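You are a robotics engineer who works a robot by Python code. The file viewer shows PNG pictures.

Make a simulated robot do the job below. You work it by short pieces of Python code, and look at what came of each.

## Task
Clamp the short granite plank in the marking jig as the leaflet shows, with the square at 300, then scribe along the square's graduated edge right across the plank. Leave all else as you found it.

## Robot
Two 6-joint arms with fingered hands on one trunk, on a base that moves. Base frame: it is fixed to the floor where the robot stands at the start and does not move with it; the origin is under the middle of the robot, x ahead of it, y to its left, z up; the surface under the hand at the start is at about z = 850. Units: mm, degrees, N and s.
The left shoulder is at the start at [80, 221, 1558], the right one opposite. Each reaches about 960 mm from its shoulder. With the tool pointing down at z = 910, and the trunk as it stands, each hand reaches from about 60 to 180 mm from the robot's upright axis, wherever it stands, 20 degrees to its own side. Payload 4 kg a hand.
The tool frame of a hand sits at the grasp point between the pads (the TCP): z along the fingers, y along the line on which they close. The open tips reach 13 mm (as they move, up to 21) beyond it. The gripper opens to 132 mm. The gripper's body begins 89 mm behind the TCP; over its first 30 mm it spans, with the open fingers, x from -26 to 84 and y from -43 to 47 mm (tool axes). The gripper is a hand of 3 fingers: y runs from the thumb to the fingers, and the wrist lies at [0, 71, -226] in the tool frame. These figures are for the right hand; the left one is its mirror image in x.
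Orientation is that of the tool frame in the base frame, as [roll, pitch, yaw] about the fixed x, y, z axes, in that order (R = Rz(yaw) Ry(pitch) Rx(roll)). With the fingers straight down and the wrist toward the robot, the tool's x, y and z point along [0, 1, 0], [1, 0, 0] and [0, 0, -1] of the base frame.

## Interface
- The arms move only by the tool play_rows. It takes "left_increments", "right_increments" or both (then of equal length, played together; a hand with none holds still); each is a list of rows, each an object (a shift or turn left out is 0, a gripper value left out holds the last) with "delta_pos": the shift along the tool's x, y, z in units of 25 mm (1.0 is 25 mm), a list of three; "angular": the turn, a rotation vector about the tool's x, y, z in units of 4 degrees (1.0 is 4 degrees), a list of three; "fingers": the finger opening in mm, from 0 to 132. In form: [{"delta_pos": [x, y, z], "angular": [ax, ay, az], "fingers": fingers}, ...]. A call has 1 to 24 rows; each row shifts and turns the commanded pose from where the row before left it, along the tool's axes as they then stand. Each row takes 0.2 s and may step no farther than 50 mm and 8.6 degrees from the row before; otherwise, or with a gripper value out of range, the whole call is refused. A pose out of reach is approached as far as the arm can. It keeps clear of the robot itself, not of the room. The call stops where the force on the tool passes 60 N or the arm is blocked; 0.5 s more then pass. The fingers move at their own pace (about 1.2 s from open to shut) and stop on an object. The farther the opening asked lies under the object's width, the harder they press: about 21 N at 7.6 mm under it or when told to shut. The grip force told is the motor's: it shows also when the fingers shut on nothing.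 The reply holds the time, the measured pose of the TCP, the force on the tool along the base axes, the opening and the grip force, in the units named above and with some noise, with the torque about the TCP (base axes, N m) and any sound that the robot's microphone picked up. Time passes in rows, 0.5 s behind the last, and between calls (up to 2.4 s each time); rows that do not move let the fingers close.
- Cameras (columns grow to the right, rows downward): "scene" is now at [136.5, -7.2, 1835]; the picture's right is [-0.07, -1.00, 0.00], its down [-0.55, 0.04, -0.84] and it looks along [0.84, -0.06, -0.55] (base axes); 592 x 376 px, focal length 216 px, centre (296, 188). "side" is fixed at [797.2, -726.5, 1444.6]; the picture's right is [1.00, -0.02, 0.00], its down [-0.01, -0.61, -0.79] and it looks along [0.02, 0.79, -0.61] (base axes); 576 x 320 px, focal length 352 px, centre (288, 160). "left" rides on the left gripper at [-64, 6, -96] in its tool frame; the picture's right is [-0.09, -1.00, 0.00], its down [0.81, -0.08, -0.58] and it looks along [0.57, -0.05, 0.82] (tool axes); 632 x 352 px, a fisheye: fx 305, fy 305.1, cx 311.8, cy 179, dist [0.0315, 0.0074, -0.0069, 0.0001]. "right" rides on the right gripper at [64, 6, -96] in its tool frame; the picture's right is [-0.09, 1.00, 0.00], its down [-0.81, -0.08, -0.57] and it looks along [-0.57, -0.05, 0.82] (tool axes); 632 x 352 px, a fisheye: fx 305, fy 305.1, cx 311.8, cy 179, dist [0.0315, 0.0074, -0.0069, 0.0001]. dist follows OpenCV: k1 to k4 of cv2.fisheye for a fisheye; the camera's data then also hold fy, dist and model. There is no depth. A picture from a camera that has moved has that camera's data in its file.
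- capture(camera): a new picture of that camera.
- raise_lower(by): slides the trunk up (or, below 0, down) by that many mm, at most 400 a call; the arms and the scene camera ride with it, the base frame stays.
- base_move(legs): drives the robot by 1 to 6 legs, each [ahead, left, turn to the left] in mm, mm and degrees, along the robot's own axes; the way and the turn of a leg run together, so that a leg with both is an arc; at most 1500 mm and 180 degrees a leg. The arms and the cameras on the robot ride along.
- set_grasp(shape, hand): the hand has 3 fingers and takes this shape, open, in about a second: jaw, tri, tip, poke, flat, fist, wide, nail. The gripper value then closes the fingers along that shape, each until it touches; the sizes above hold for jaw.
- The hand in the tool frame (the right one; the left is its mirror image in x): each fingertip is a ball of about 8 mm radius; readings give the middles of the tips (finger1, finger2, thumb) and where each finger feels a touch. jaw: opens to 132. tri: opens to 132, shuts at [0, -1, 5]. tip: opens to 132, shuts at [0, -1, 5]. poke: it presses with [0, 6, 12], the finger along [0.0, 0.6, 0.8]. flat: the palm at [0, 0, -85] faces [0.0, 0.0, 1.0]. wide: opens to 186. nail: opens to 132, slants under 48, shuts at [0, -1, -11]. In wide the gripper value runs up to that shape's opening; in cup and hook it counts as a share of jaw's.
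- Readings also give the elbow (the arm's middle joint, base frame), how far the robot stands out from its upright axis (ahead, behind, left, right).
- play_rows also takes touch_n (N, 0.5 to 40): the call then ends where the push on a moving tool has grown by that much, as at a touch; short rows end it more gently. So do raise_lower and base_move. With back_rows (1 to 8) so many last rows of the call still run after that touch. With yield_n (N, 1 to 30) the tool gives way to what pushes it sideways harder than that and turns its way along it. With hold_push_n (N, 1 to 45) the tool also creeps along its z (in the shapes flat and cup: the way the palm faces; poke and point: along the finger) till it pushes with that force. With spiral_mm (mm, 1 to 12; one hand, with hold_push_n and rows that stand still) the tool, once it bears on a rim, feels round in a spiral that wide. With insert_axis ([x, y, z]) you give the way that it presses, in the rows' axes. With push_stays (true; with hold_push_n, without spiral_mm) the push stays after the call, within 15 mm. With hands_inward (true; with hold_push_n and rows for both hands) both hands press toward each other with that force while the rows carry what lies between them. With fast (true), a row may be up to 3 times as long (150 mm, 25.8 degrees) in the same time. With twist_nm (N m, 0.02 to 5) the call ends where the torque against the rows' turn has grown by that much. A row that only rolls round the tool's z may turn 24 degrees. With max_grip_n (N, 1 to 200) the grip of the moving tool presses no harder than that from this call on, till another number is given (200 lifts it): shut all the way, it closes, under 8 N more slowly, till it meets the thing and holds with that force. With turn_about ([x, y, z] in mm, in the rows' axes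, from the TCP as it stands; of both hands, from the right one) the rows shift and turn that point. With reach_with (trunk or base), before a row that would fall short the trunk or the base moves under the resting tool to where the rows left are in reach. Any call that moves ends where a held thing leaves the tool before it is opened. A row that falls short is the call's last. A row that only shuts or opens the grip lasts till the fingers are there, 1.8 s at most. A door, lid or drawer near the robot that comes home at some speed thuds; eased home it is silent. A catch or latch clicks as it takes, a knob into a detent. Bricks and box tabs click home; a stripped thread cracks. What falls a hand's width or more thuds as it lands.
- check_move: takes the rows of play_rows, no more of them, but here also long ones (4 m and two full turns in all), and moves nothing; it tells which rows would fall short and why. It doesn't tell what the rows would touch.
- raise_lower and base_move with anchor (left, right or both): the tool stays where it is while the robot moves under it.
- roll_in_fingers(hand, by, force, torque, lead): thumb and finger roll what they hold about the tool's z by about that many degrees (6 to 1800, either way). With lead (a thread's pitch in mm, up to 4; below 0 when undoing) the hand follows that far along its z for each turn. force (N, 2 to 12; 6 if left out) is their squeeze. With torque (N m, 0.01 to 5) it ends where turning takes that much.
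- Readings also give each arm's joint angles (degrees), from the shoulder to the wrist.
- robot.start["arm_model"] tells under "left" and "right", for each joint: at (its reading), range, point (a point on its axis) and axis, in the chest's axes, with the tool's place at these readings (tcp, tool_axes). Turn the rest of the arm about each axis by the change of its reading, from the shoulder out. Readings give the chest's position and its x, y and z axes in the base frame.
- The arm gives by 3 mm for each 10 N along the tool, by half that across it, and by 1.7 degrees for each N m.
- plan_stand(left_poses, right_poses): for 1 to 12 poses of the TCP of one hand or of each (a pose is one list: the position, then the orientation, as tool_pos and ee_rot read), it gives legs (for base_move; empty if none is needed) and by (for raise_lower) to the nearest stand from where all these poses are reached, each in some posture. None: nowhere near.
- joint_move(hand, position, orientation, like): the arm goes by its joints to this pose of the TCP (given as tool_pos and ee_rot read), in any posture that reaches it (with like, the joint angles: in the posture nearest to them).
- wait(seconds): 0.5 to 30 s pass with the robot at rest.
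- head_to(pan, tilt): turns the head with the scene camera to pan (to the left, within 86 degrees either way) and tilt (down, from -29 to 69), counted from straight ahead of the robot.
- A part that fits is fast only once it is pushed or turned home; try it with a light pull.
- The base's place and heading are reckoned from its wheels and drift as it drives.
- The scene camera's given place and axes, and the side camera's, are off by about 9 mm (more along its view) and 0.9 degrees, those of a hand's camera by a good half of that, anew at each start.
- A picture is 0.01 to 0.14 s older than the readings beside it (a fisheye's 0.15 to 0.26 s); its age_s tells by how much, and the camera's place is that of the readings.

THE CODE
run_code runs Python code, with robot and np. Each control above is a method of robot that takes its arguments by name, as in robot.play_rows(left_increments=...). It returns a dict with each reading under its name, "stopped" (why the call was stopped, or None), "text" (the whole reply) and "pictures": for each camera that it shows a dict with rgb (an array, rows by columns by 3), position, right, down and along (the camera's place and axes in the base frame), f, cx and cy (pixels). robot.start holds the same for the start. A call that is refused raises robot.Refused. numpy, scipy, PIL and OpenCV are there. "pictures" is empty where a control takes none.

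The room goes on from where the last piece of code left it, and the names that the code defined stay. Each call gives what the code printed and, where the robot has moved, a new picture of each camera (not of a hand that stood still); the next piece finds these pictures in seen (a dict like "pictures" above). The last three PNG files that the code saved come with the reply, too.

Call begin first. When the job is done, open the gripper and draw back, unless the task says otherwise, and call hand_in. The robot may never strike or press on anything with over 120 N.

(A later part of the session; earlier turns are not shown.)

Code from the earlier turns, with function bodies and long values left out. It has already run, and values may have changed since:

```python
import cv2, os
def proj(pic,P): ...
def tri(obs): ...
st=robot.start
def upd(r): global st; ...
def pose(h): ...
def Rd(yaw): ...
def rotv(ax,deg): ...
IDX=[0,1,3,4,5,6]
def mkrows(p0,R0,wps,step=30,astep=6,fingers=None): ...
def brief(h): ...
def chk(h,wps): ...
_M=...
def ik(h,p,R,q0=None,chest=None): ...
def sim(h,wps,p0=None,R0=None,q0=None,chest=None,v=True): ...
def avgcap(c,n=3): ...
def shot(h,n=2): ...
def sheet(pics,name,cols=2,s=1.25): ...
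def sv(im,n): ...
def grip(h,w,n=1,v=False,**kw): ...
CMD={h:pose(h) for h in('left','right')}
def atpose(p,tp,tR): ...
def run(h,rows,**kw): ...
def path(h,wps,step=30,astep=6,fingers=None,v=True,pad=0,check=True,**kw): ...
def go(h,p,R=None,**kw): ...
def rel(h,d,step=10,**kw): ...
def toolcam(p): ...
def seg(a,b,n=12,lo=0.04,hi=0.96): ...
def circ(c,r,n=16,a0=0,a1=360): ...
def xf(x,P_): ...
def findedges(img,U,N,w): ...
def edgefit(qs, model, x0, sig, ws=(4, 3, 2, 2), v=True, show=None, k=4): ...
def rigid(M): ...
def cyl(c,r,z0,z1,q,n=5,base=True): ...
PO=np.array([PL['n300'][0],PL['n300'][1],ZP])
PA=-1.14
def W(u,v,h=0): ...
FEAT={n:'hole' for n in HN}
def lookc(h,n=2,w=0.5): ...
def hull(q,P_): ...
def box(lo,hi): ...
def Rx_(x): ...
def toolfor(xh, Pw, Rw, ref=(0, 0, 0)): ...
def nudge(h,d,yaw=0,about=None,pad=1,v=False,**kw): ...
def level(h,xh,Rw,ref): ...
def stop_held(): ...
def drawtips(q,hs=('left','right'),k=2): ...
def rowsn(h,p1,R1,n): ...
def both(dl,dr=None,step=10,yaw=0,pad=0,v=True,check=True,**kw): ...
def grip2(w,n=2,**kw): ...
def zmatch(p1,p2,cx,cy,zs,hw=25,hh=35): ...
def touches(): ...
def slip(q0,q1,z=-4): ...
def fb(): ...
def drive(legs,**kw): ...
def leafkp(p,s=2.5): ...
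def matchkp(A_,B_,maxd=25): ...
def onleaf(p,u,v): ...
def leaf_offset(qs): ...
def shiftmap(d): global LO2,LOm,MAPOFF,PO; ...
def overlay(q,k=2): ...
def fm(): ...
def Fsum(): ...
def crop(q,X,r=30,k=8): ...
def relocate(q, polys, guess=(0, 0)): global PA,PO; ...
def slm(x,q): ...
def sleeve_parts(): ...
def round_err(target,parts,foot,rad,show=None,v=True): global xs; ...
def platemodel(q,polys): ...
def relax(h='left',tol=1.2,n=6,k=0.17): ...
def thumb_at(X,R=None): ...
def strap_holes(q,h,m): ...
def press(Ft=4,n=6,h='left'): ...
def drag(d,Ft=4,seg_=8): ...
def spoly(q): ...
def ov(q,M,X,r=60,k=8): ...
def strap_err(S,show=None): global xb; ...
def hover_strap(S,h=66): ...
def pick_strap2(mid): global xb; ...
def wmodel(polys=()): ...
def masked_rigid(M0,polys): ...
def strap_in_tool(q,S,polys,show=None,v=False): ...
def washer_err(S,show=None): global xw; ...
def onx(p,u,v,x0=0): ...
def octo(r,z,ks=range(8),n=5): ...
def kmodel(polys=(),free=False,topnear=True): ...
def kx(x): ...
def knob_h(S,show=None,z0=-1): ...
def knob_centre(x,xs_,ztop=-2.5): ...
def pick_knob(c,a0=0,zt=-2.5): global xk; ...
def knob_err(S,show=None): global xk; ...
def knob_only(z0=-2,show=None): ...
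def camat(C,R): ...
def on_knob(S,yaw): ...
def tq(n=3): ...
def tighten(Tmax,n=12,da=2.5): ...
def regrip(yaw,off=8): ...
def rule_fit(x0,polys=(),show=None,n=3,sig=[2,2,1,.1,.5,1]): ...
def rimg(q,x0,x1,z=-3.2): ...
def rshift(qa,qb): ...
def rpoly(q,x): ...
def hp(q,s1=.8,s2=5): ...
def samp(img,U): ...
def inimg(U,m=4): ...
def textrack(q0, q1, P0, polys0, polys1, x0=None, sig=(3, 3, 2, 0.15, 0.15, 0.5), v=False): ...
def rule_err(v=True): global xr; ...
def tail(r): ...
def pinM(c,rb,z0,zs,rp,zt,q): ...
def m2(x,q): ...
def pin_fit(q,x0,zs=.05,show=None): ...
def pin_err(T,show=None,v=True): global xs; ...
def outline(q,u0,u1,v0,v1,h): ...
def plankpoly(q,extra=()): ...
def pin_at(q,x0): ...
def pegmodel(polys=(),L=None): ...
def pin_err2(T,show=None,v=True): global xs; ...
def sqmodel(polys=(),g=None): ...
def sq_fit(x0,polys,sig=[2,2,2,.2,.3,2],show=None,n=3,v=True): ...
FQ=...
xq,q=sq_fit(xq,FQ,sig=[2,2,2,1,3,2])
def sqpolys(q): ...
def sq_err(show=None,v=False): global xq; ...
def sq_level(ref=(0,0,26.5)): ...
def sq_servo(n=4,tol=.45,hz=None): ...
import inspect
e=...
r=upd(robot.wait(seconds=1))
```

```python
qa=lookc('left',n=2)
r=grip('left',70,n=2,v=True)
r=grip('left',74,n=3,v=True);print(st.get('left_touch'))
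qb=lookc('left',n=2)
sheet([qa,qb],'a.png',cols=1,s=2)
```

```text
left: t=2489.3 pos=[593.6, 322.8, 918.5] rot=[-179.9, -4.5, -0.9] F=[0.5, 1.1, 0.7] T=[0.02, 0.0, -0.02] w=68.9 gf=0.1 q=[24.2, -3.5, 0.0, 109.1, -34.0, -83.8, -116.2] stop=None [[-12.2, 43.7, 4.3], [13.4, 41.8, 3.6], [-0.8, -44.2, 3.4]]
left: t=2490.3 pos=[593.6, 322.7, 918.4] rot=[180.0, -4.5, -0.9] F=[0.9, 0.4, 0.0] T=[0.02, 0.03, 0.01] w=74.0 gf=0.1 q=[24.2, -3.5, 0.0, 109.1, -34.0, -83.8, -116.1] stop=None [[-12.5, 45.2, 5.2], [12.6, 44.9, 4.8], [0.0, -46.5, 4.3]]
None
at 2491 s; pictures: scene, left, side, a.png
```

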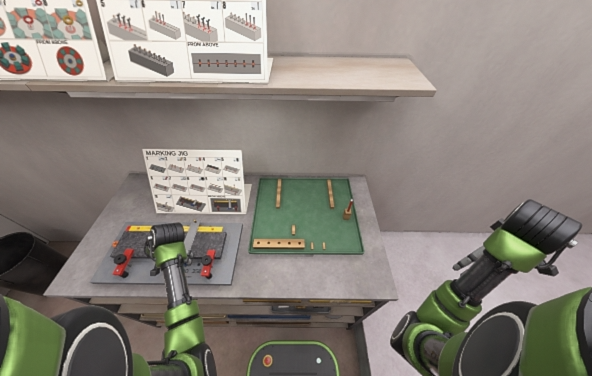

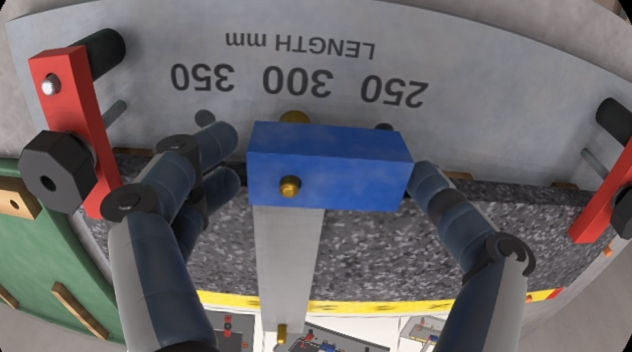

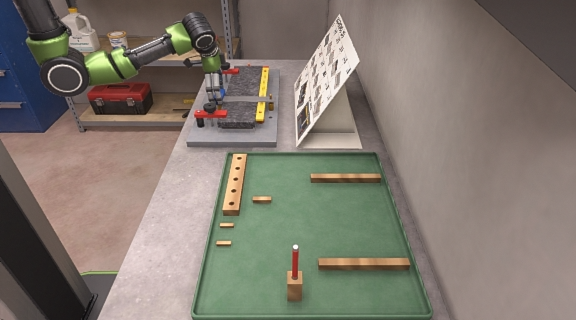

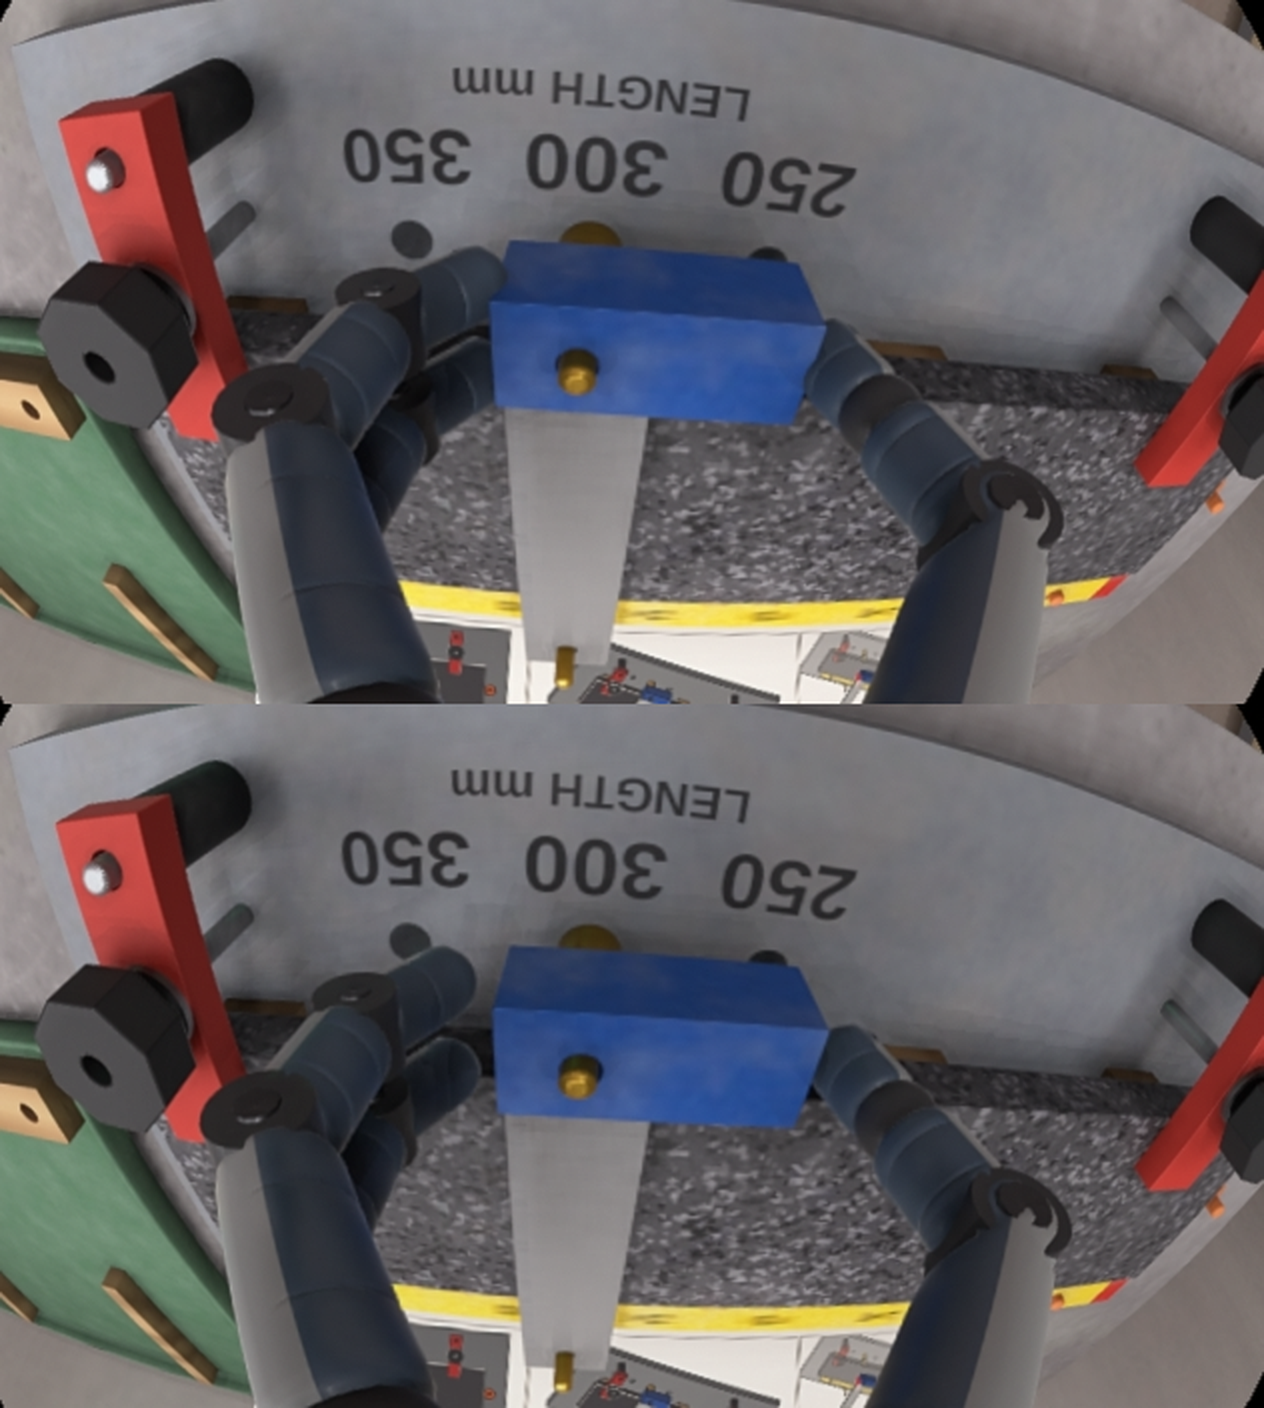

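```python
rel('left',[0,0,25],step=3,touch_n=4)
if not st['stopped']:
    rel('left',[0,0,45],step=12)
    q1=lookc('left',n=3)
    sv(cv2.resize(q1['rgb'],None,fx=2.5,fy=2.5,interpolation=cv2.INTER_CUBIC),'a.png')
```

```text
left: t=2493.1 pos=[594.2, 321.9, 943.5] rot=[-179.9, -4.5, -0.9] F=[0.1, 0.0, 0.1] T=[-0.03, -0.01, -0.02] w=74.0 gf=0.0 q=[24.3, -2.7, 0.0, 112.6, -33.8, -87.3, -118.5] stop=None
left: t=2494.3 pos=[593.2, 322.2, 987.6] rot=[-179.9, -4.5, -0.9] F=[0.6, 0.2, -0.2] T=[-0.02, -0.02, 0.02] w=74.0 gf=0.1 q=[24.3, -0.7, 0.0, 118.2, -33.9, -93.6, -122.8] stop=None
at 2495 s; pictures: scene, left, side, a.png
```

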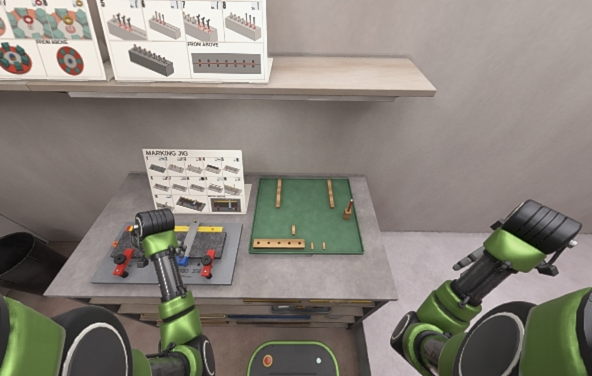

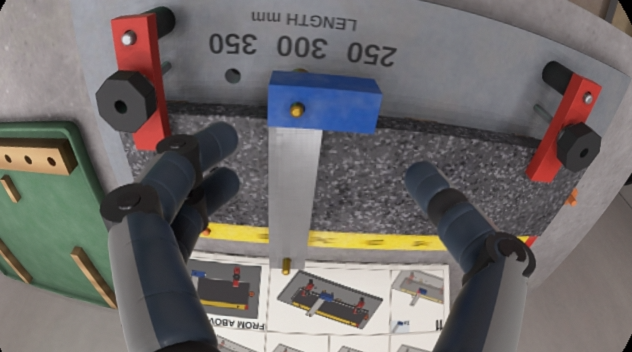

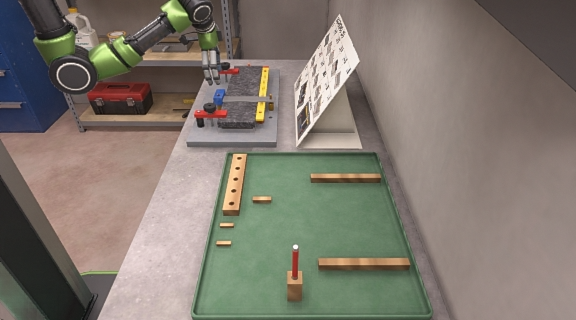

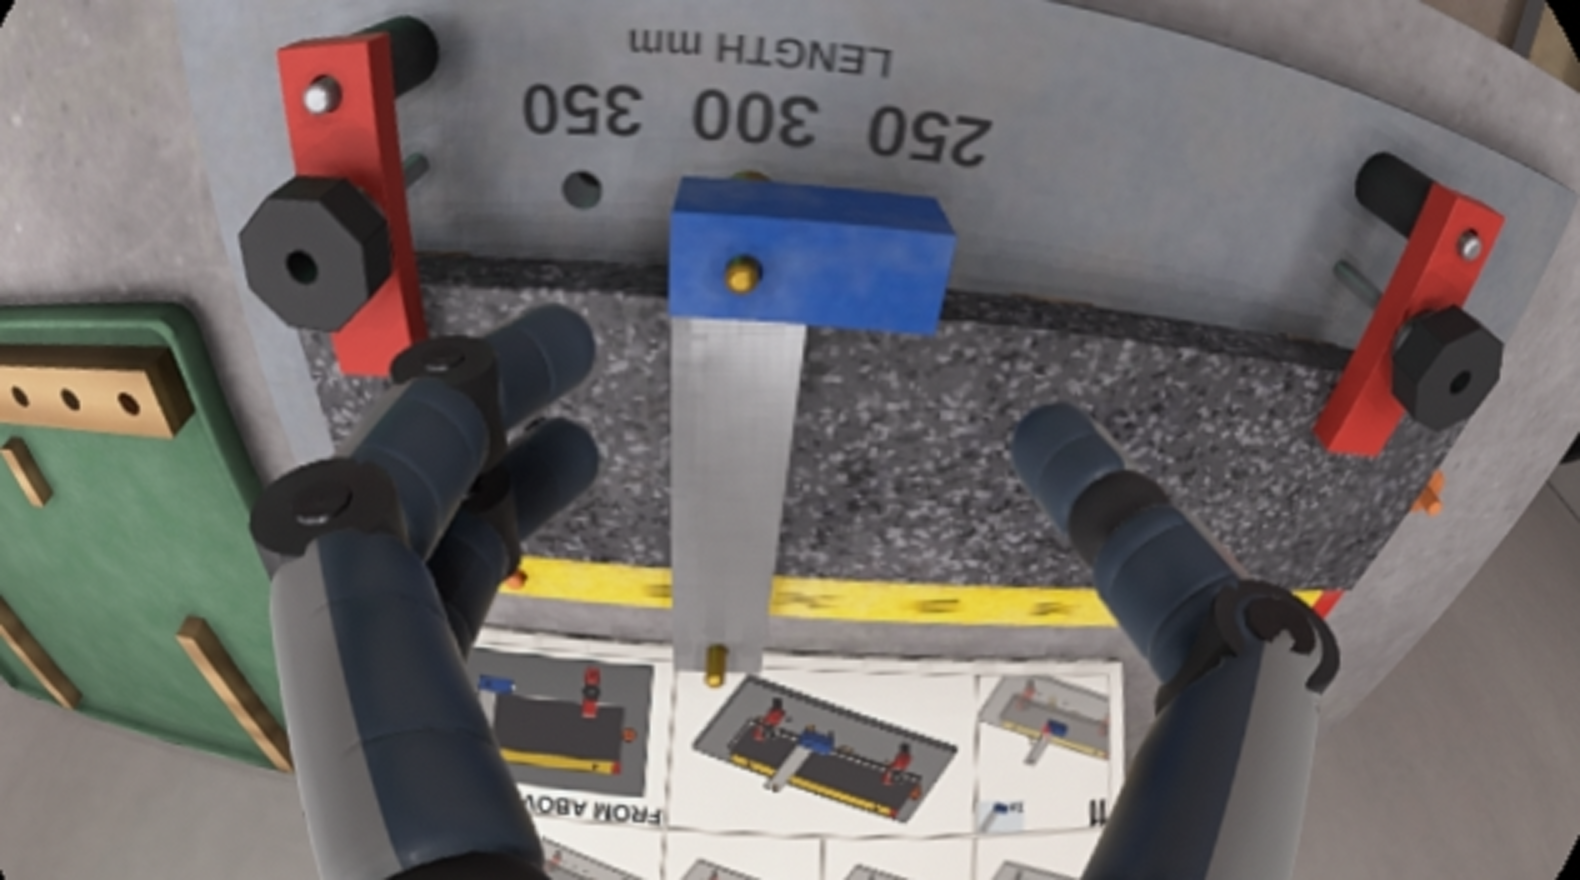

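```python
s=avgcap('side',6)
sv(cv2.resize(s['rgb'][55:150,180:300],None,fx=10,fy=10,interpolation=cv2.INTER_CUBIC),'a.png')
print(FEAT if 'FEAT' in globals() else None)
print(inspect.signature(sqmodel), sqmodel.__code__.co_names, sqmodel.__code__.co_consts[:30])
print(xq, FQ)
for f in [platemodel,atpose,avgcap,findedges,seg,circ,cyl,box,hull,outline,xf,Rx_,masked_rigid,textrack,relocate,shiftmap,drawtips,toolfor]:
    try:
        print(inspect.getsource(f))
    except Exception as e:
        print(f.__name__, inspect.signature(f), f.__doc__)
```

```text
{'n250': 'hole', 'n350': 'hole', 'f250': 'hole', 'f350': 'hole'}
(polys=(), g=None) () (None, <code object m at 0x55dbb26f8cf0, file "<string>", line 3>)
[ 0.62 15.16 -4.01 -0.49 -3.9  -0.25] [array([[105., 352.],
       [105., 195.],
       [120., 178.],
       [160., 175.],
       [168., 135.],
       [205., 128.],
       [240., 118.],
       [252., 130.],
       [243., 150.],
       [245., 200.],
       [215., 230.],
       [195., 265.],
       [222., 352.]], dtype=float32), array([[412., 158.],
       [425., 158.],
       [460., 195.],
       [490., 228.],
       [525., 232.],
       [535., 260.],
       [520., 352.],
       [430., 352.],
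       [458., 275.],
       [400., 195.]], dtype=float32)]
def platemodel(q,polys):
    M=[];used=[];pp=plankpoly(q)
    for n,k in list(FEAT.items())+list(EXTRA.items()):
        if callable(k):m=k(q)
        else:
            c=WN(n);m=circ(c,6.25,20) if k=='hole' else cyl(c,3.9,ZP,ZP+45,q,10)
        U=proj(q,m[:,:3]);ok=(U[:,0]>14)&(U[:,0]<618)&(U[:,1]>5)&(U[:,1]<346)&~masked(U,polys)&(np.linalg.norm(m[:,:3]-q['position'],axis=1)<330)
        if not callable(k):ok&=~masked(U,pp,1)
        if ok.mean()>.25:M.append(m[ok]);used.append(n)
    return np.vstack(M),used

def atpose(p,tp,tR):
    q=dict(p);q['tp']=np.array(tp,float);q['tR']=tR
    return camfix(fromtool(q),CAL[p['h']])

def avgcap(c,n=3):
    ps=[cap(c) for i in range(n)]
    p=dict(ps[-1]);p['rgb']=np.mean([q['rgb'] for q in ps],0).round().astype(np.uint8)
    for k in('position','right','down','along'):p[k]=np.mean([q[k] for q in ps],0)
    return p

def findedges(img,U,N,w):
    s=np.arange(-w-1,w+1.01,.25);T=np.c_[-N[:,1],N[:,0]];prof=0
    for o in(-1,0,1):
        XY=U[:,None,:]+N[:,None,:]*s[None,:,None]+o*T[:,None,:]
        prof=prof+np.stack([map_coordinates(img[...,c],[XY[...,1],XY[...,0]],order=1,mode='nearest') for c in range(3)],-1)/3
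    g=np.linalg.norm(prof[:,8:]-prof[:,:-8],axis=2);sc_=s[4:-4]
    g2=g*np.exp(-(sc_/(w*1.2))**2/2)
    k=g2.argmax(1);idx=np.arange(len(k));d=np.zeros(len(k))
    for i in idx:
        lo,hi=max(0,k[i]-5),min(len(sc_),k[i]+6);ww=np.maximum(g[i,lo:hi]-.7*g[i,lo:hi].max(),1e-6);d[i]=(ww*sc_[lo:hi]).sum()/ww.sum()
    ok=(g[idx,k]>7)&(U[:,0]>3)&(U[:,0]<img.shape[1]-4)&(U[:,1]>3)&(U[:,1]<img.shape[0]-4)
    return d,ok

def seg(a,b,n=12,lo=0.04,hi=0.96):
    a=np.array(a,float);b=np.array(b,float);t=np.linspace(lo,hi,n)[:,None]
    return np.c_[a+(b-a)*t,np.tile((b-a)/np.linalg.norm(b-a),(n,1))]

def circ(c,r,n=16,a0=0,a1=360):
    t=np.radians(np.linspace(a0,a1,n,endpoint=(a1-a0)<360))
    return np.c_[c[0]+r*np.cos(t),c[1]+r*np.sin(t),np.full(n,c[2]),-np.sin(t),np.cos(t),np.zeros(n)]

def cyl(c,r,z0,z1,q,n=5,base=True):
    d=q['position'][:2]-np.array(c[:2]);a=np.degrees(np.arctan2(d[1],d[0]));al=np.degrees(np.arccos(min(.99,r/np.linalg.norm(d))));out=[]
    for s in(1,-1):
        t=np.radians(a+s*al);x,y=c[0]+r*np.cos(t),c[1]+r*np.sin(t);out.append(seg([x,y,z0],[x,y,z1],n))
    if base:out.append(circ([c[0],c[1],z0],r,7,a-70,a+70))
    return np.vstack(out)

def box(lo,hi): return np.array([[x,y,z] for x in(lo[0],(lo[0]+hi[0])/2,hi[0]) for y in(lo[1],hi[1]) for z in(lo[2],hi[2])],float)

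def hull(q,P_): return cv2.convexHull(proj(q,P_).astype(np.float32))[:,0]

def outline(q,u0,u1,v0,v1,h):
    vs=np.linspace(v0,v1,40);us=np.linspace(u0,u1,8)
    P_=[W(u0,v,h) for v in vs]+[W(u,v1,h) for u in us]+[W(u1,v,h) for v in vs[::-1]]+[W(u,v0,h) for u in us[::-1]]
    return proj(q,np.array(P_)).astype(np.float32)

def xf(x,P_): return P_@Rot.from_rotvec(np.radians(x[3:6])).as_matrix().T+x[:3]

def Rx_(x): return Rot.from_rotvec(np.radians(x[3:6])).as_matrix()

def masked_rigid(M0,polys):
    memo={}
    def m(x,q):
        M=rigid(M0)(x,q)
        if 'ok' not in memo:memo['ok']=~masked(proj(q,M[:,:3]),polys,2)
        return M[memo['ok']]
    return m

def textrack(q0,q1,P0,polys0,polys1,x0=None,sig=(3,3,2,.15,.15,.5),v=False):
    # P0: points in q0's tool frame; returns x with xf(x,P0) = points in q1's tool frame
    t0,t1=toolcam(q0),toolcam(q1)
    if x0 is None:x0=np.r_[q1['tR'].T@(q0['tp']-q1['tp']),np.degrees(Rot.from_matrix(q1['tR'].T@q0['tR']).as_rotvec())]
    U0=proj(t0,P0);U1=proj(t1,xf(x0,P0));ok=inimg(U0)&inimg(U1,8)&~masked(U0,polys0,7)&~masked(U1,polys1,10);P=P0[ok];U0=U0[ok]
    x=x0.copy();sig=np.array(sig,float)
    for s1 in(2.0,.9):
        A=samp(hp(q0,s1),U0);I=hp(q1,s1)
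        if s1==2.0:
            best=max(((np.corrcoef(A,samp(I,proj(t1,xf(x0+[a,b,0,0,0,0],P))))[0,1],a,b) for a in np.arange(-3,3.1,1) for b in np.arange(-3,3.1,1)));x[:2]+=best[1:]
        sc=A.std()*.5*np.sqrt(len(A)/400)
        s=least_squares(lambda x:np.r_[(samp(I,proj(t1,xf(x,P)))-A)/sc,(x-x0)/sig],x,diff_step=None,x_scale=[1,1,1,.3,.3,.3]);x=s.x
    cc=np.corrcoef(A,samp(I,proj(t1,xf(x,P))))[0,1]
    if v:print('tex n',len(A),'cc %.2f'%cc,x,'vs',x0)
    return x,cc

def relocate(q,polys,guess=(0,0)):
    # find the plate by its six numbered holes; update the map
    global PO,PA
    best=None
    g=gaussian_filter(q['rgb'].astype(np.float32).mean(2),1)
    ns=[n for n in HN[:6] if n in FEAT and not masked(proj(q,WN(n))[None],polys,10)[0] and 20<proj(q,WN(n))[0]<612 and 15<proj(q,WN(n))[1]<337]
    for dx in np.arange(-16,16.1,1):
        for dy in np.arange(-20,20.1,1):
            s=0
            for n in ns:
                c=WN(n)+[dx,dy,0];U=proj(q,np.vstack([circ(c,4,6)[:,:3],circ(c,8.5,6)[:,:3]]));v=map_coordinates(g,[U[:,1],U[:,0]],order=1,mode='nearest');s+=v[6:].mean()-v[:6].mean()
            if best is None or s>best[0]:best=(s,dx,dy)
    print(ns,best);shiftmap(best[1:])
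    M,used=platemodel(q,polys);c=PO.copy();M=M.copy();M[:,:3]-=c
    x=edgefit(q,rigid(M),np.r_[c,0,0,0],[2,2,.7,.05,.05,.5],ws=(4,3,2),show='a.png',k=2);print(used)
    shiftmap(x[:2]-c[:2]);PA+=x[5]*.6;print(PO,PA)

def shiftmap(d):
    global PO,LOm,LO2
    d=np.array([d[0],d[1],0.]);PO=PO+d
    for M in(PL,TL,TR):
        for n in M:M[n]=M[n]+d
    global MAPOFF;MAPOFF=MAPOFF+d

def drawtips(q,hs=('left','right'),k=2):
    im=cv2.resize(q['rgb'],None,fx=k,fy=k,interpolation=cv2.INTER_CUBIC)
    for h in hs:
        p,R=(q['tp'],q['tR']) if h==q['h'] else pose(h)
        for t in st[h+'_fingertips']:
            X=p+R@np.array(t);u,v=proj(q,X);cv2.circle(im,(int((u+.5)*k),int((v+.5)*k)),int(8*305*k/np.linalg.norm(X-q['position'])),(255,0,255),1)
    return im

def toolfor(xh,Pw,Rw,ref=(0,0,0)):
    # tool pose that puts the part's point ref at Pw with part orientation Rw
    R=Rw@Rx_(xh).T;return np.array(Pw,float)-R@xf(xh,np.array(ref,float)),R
at 2495 s; pictures: a.png
```

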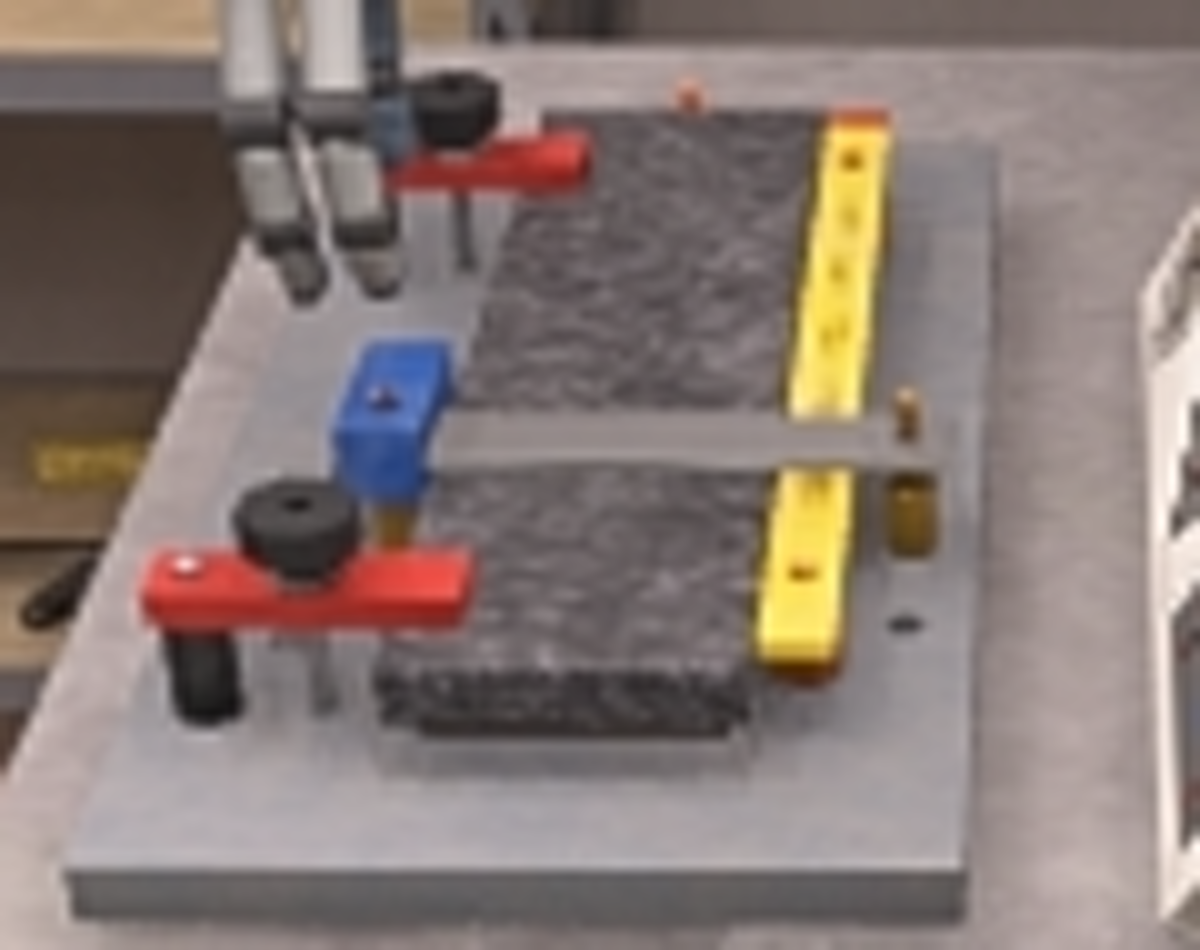

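```python
print(sim('left',[(W(45,40,105),Rd(-25))]))
go('left',W(45,40,105),Rd(-25),step=15,astep=4)
q2=lookc('left',n=3)
sv(cv2.resize(q2['rgb'],None,fx=2.5,fy=2.5,interpolation=cv2.INTER_CUBIC),'a.png')
```

```text
[641.68 346.92 976.3 ] err 0.0 [  25.96    5.77    0.    108.91  -24.36  -82.55 -144.47]
(np.float64(0.0024658651358955425), array([  25.96,    5.77,    0.  ,  108.91,  -24.36,  -82.55, -144.47]))
left: t=2496.8 pos=[641.8, 347.8, 975.2] rot=[179.9, 0.1, -24.9] F=[0.0, -0.1, 0.3] T=[-0.01, 0.03, 0.05] w=74.0 gf=0.0 q=[26.3, 5.4, 0.0, 108.9, -24.2, -81.9, -144.5] stop=None
at 2497 s; pictures: scene, left, side, a.png
```

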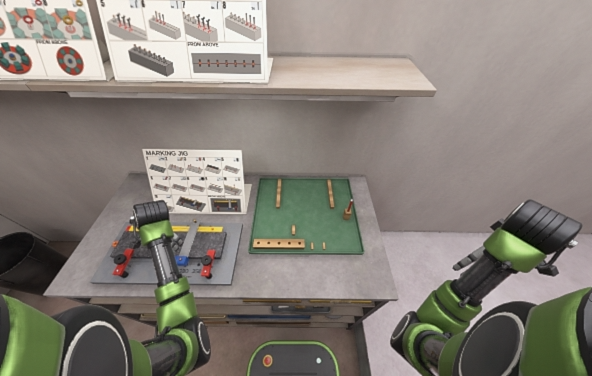

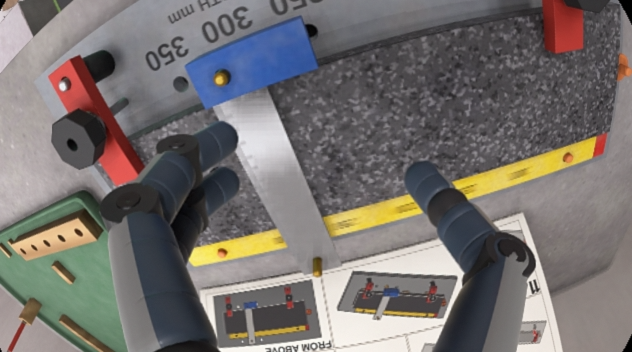

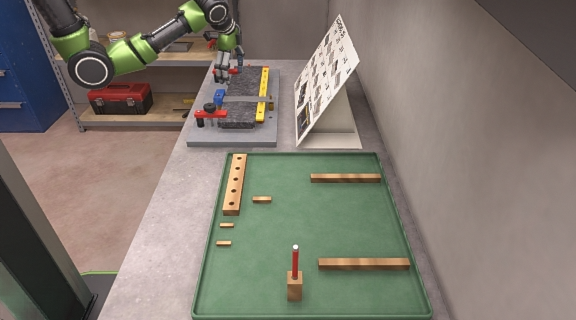

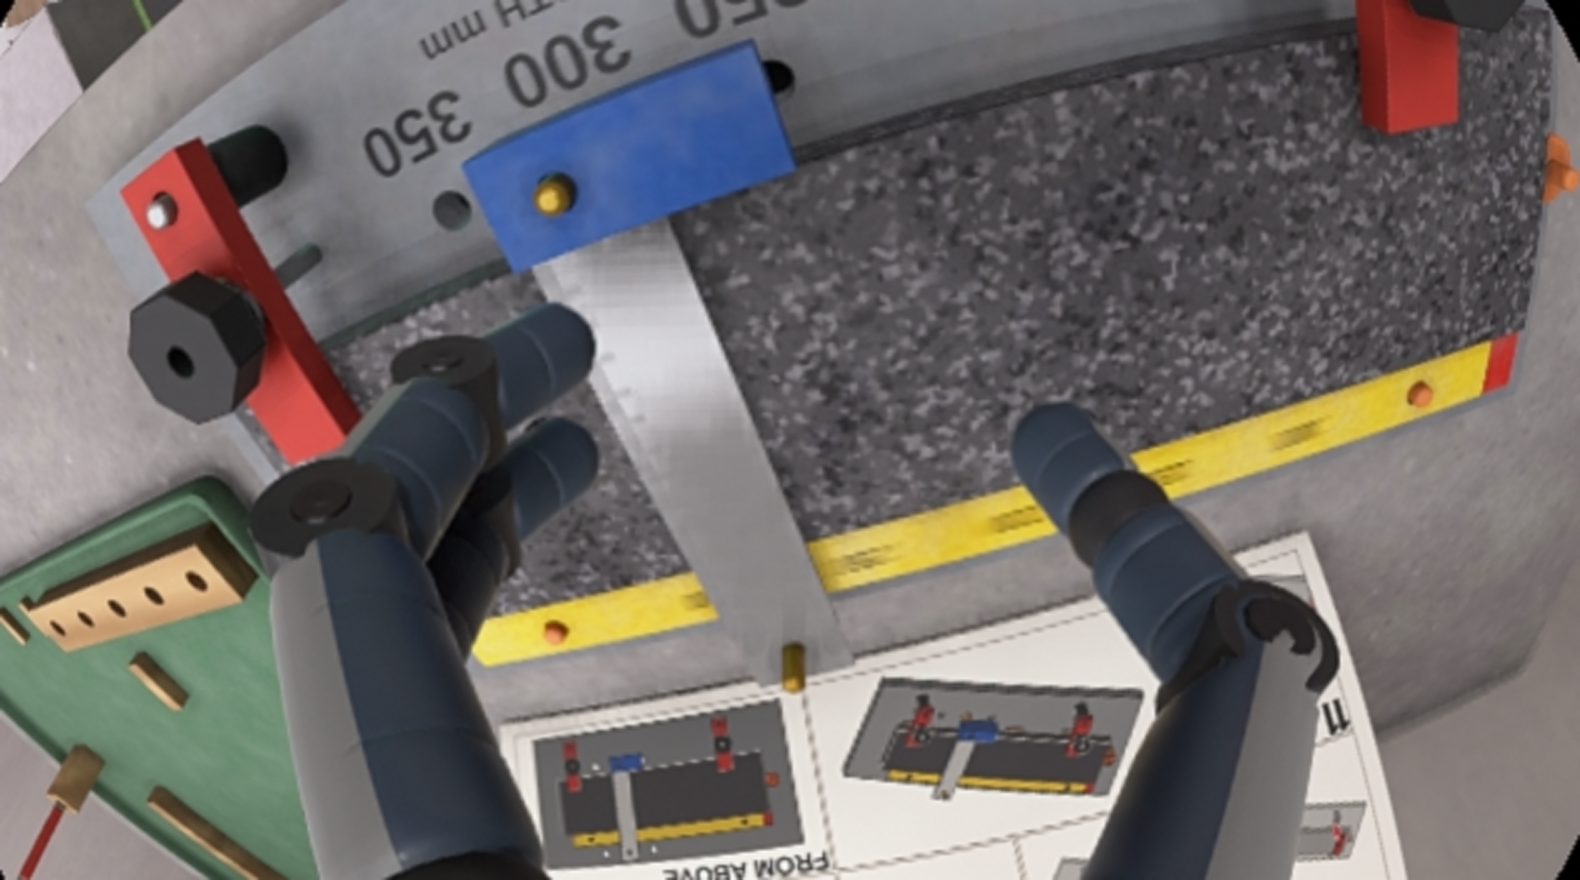

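```python
wp=[(W(75,75,90),Rd(-42))]
print(sim('left',wp))
path('left',wp,step=15,astep=4)
q3=lookc('left',n=4)
sv(cv2.resize(q3['rgb'],None,fx=2.5,fy=2.5,interpolation=cv2.INTER_CUBIC),'a.png')
```

```text
[672.21 381.46 961.3 ] err 0.0 [  30.7     9.93    0.    101.04  -11.85  -72.77 -162.76]
(np.float64(0.0164345160256154), array([  30.7 ,    9.93,    0.  ,  101.04,  -11.85,  -72.77, -162.76]))
left: t=2499.0 pos=[672.4, 382.8, 960.8] rot=[-179.9, -0.2, -42.0] F=[1.2, -0.2, -0.1] T=[-0.03, 0.03, -0.01] w=74.0 gf=0.0 q=[31.1, 9.6, 0.0, 101.0, -11.5, -72.1, -162.8] stop=None
at 2500 s; pictures: scene, left, side, a.png
```

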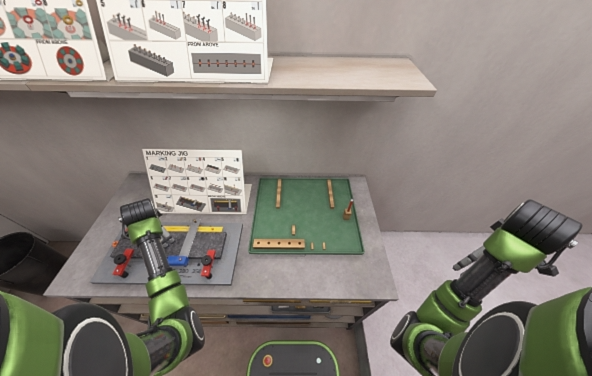

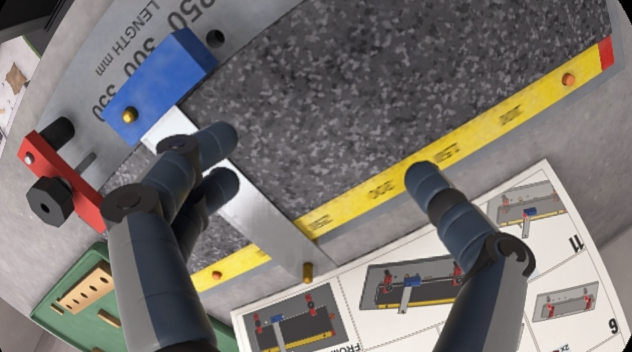

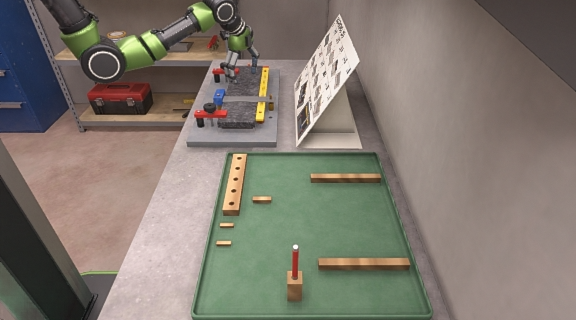

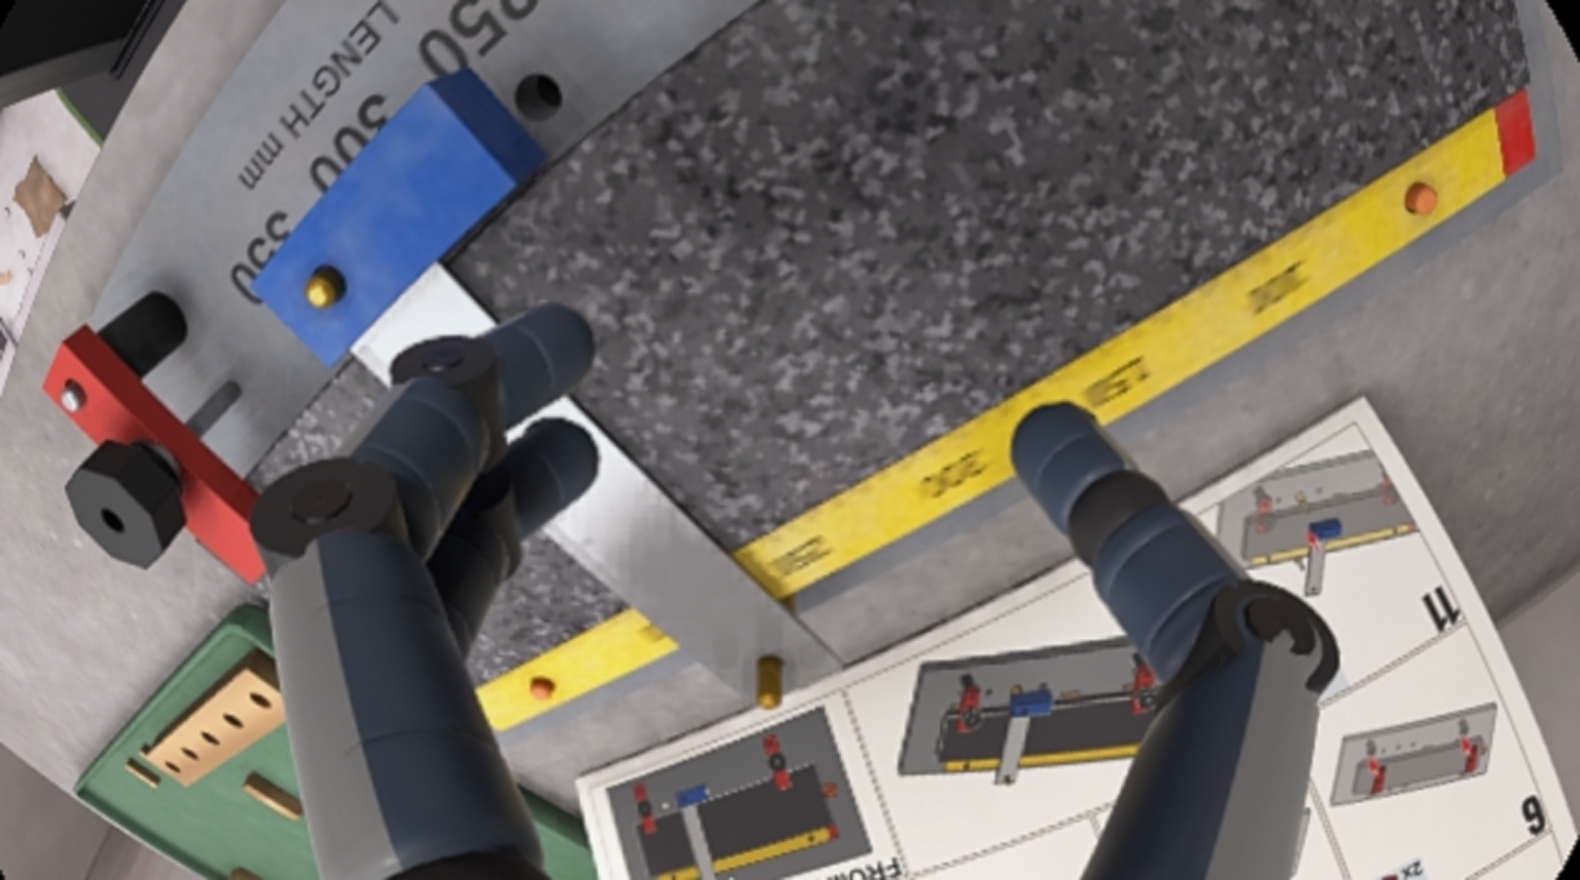

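```python
def plane(q,h,u0=-20,u1=190,v0=-60,v1=70,s=5):
    us=np.arange(u1,u0,-1/s);vs=np.arange(v1,v0,-1/s);V,U=np.meshgrid(vs,us)
    a=np.radians(PA);P=np.stack([PO[0]+U*np.cos(a)-V*np.sin(a),PO[1]+U*np.sin(a)+V*np.cos(a),PO[2]+h+0*U],-1)
    X=proj(q,P.reshape(-1,3)).reshape(*U.shape,2).astype(np.float32)
    im=cv2.remap(q['rgb'],X[...,0],X[...,1],cv2.INTER_CUBIC)
    return im
def pgrid(im,u0=-20,u1=190,v0=-60,v1=70,s=5,vs=(-18,0,18),us=(16,126)):
    im=im.copy()
    for v in vs:
        x=int(round((v1-v)*s))
        for y in range(0,im.shape[0],12):im[y:y+2,x]=(255,0,255)
    for u in us:
        y=int(round((u1-u)*s))
        for x in range(0,im.shape[1],12):im[y,x:x+2]=(0,255,255)
    return im
sv(np.hstack([pgrid(plane(q,37.5)) for q in(q1,q2,q3)]),'a.png')
for q in (q1,q2,q3):print(q['position']-PO)
```

```text
[-83.46   4.23 216.62]
[-26.28  59.86 209.99]
[ 13.48 114.41 195.07]
at 2500 s; pictures: a.png
```

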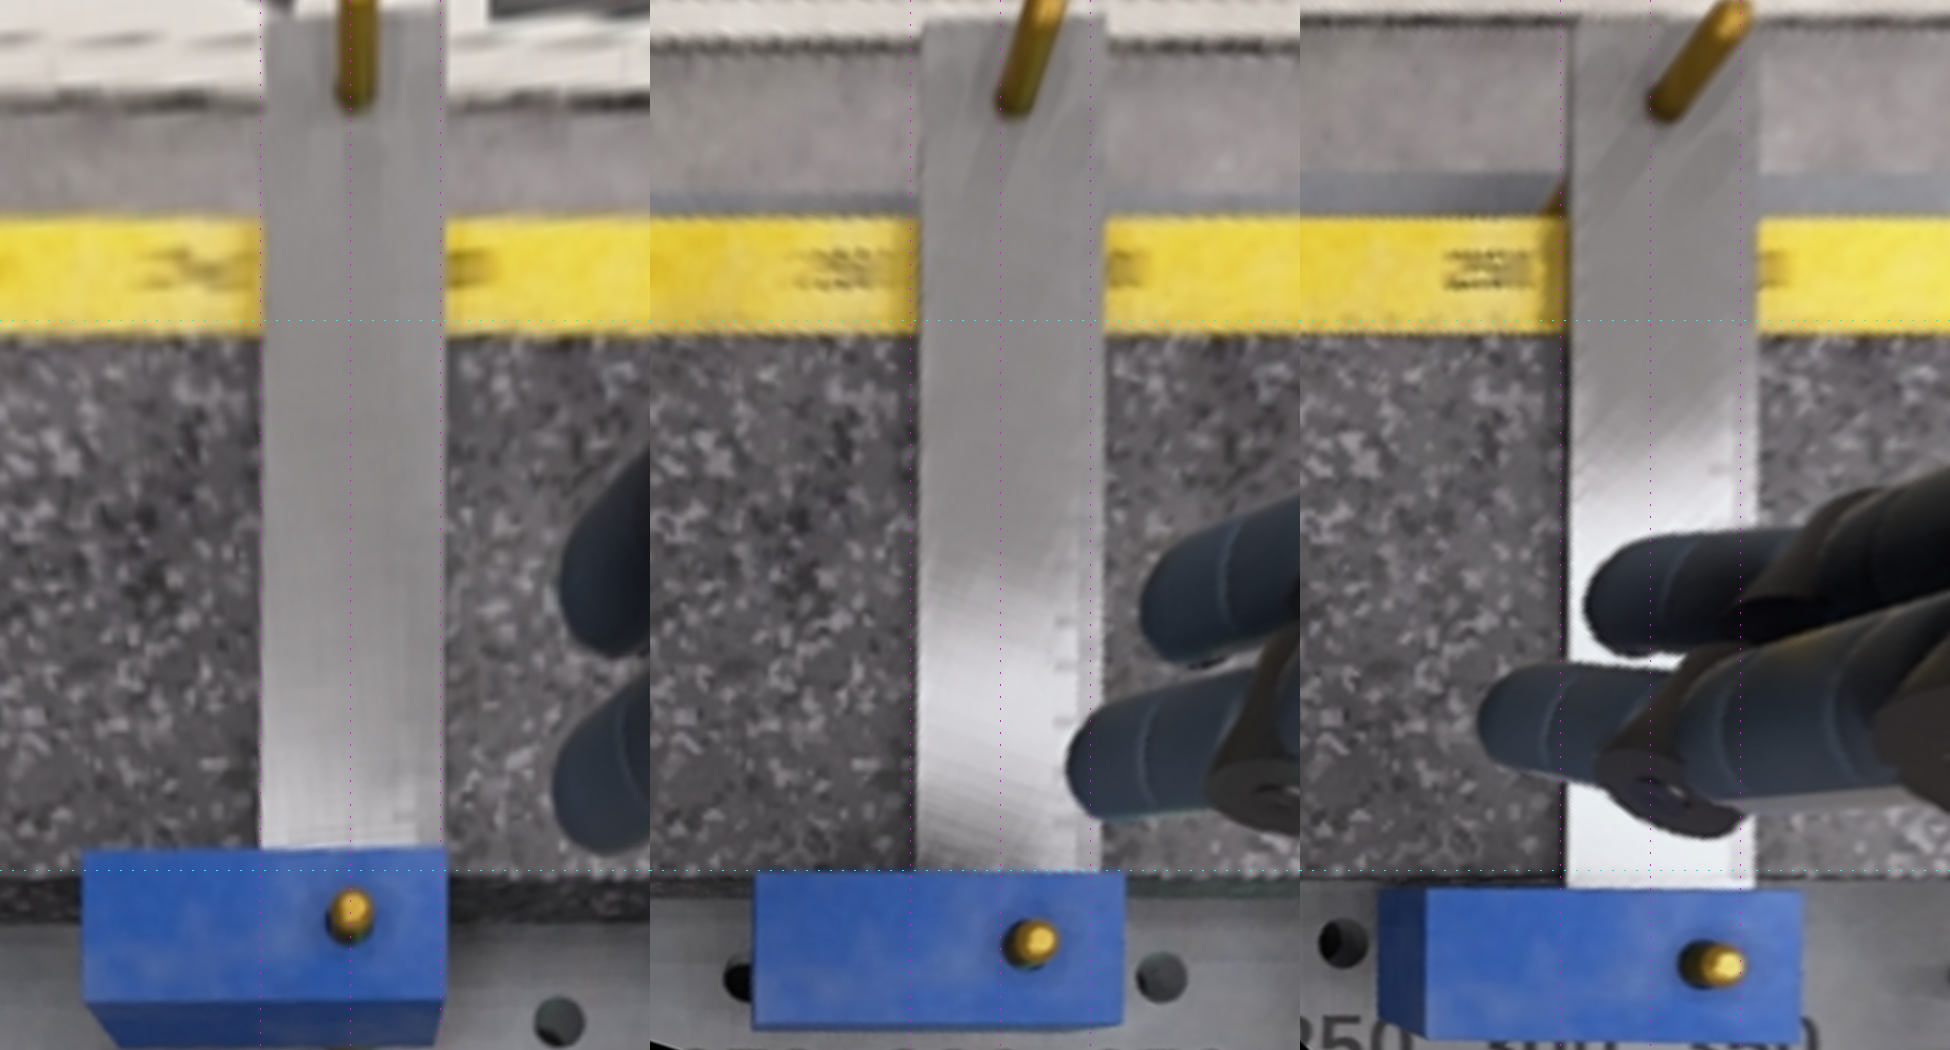

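```python
grip('left',0,n=2)
print(st['left_fingertips'])
def probe(u,v,h0=56,Fm=7):
    go('left',W(u,v,h0+12),Rd(-20),step=12,astep=4,v=False)
    go('left',W(u,v,h0),step=4,v=False,pad=1)
    out=[]
    for i in range(14):
        nudge('left',[0,0,-1],check=False,pad=2)
        out.append((round(CMD['left'][0][2]-PO[2],1),round(st['left_tool_pos'][2]-PO[2],1),round(st['left_mean force'][2],1)))
        if out[-1][2]>Fm:break
    print(u,v,out)
    rel('left',[0,0,20],step=6,v=False)
probe(90,70,h0=54)
probe(90,0,h0=57)
```

```text
[[-11.9, 1.4, 4.1], [11.4, 1.4, 4.5], [1.0, -1.9, 2.1]]
90 70 [(np.float64(53.0), np.float64(51.3), 0.0), (np.float64(52.0), np.float64(51.2), -0.3), (np.float64(51.0), np.float64(51.0), -0.3), (np.float64(50.0), np.float64(49.5), 0.1), (np.float64(49.0), np.float64(49.4), 1.1), (np.float64(48.0), np.float64(49.2), 3.1), (np.float64(47.0), np.float64(49.0), 5.0), (np.float64(46.0), np.float64(49.0), 7.5)]
90 0 [(np.float64(56.0), np.float64(55.8), -0.8), (np.float64(55.0), np.float64(54.5), 0.1), (np.float64(54.0), np.float64(53.8), 0.4), (np.float64(53.0), np.float64(52.5), 0.8), (np.float64(52.0), np.float64(52.4), 0.9), (np.float64(51.0), np.float64(52.3), 3.3), (np.float64(50.0), np.float64(52.2), 5.3), (np.float64(49.0), np.float64(52.0), 7.5)]
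at 2522 s; pictures: scene, left, side
```

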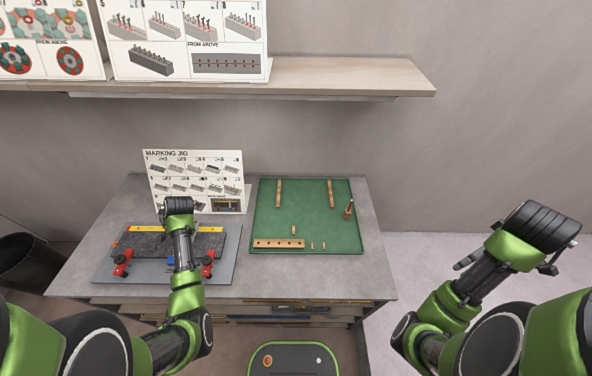

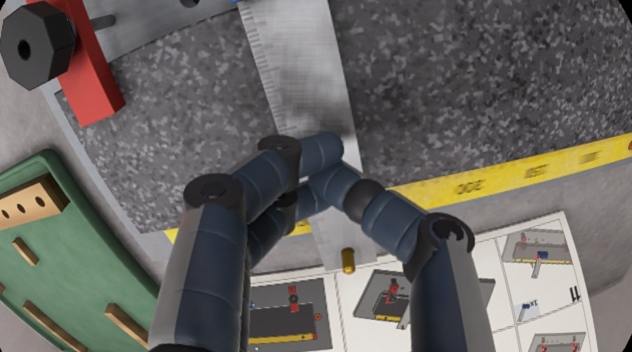

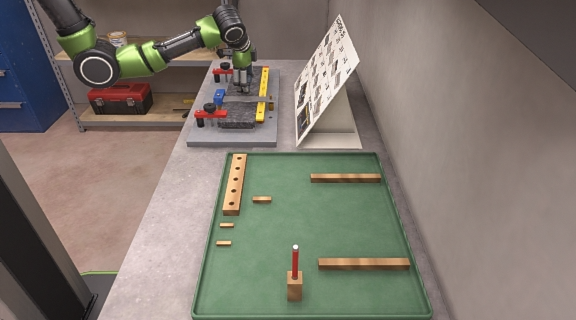

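```python
path('left',[(W(90,0,130),None),(np.array([540,270,1060.]),Rd(-10))],step=20,astep=4)
grip('left',60)
print(_M['right'][5],IDX)
def RH(az,tilt=0,roll=0):
    # right hand, fingers pointing toward azimuth az, tilted down by tilt, camera side up; roll about the fingers
    R0=np.array([[0,0,1.],[0,-1,0],[1,0,0]]).T  # columns x,y,z
    R0=np.c_[[0,0,1.],[0,-1,0],[1,0,0]]
    return rotv([0,0,1],az)@rotv([0,1,0],tilt)@rotv([1,0,0],roll)@R0
print(RH(0,20)[:,2],np.linalg.det(RH(0)))
def iks(h,p,R,cp,n=25,seed=0):
    rg=_M[h][5];rs=np.random.RandomState(seed);out=[]
    for i in range(n):
        q0=np.zeros(7);q0[IDX]=rg[:,0]+(rg[:,1]-rg[:,0])*rs.rand(6)
        q,e=ik(h,p,R,q0,(np.array(cp,float),np.eye(3)))
        if e<1 and not any(np.abs(q-o).max()<3 for o in out):out.append(q)
    return out
for az in(0,20,40,60):
  for z in(1464,1350,1250):
    print(az,z,[np.round(q).astype(int).tolist() for q in iks('right',[823,-360,940],RH(az),[169,-111,z])])
```

```text
left: t=2525.3 pos=[540.6, 270.5, 1062.6] rot=[-179.9, -0.1, -10.2] F=[0.2, -0.3, -0.1] T=[0.01, 0.0, 0.01] w=0.0 gf=20.8 q=[18.9, -4.2, 0.0, 135.8, -35.9, -105.9, -136.7] stop=None
[[-107.  107.]
 [ -66.  124.]
 [   2.  147.]
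 [-164.  164.]
 [-115.  115.]
 [-172.  172.]] [0, 1, 3, 4, 5, 6]
[ 0.94  0.   -0.34] 1.0
0 1464 [[16, 2, 0, 68, 103, -58, -23], [16, 2, 0, 68, -77, 58, 157]]
0 1350 [[16, -3, 0, 94, 89, -56, 1]]
0 1250 [[16, -2, 0, 109, 78, -58, 21], [16, -2, 0, 109, -102, 58, -159]]
20 1464 [[24, 13, 0, 54, 92, -84, -23], [24, 13, 0, 54, -88, 84, 157]]
20 1350 [[24, 7, 0, 83, 90, -84, 0]]
20 1250 [[24, 7, 0, 99, 88, -84, 16], [24, 7, 0, 99, -92, 84, -164]]
40 1464 []
40 1350 [[27, 20, 0, 64, 88, -107, -6]]
40 1250 [[27, 19, 0, 82, 94, -107, 12], [27, 19, 0, 82, -86, 107, -168]]
60 1464 []
60 1350 []
60 1250 []
at 2527 s; pictures: scene, left, side
```

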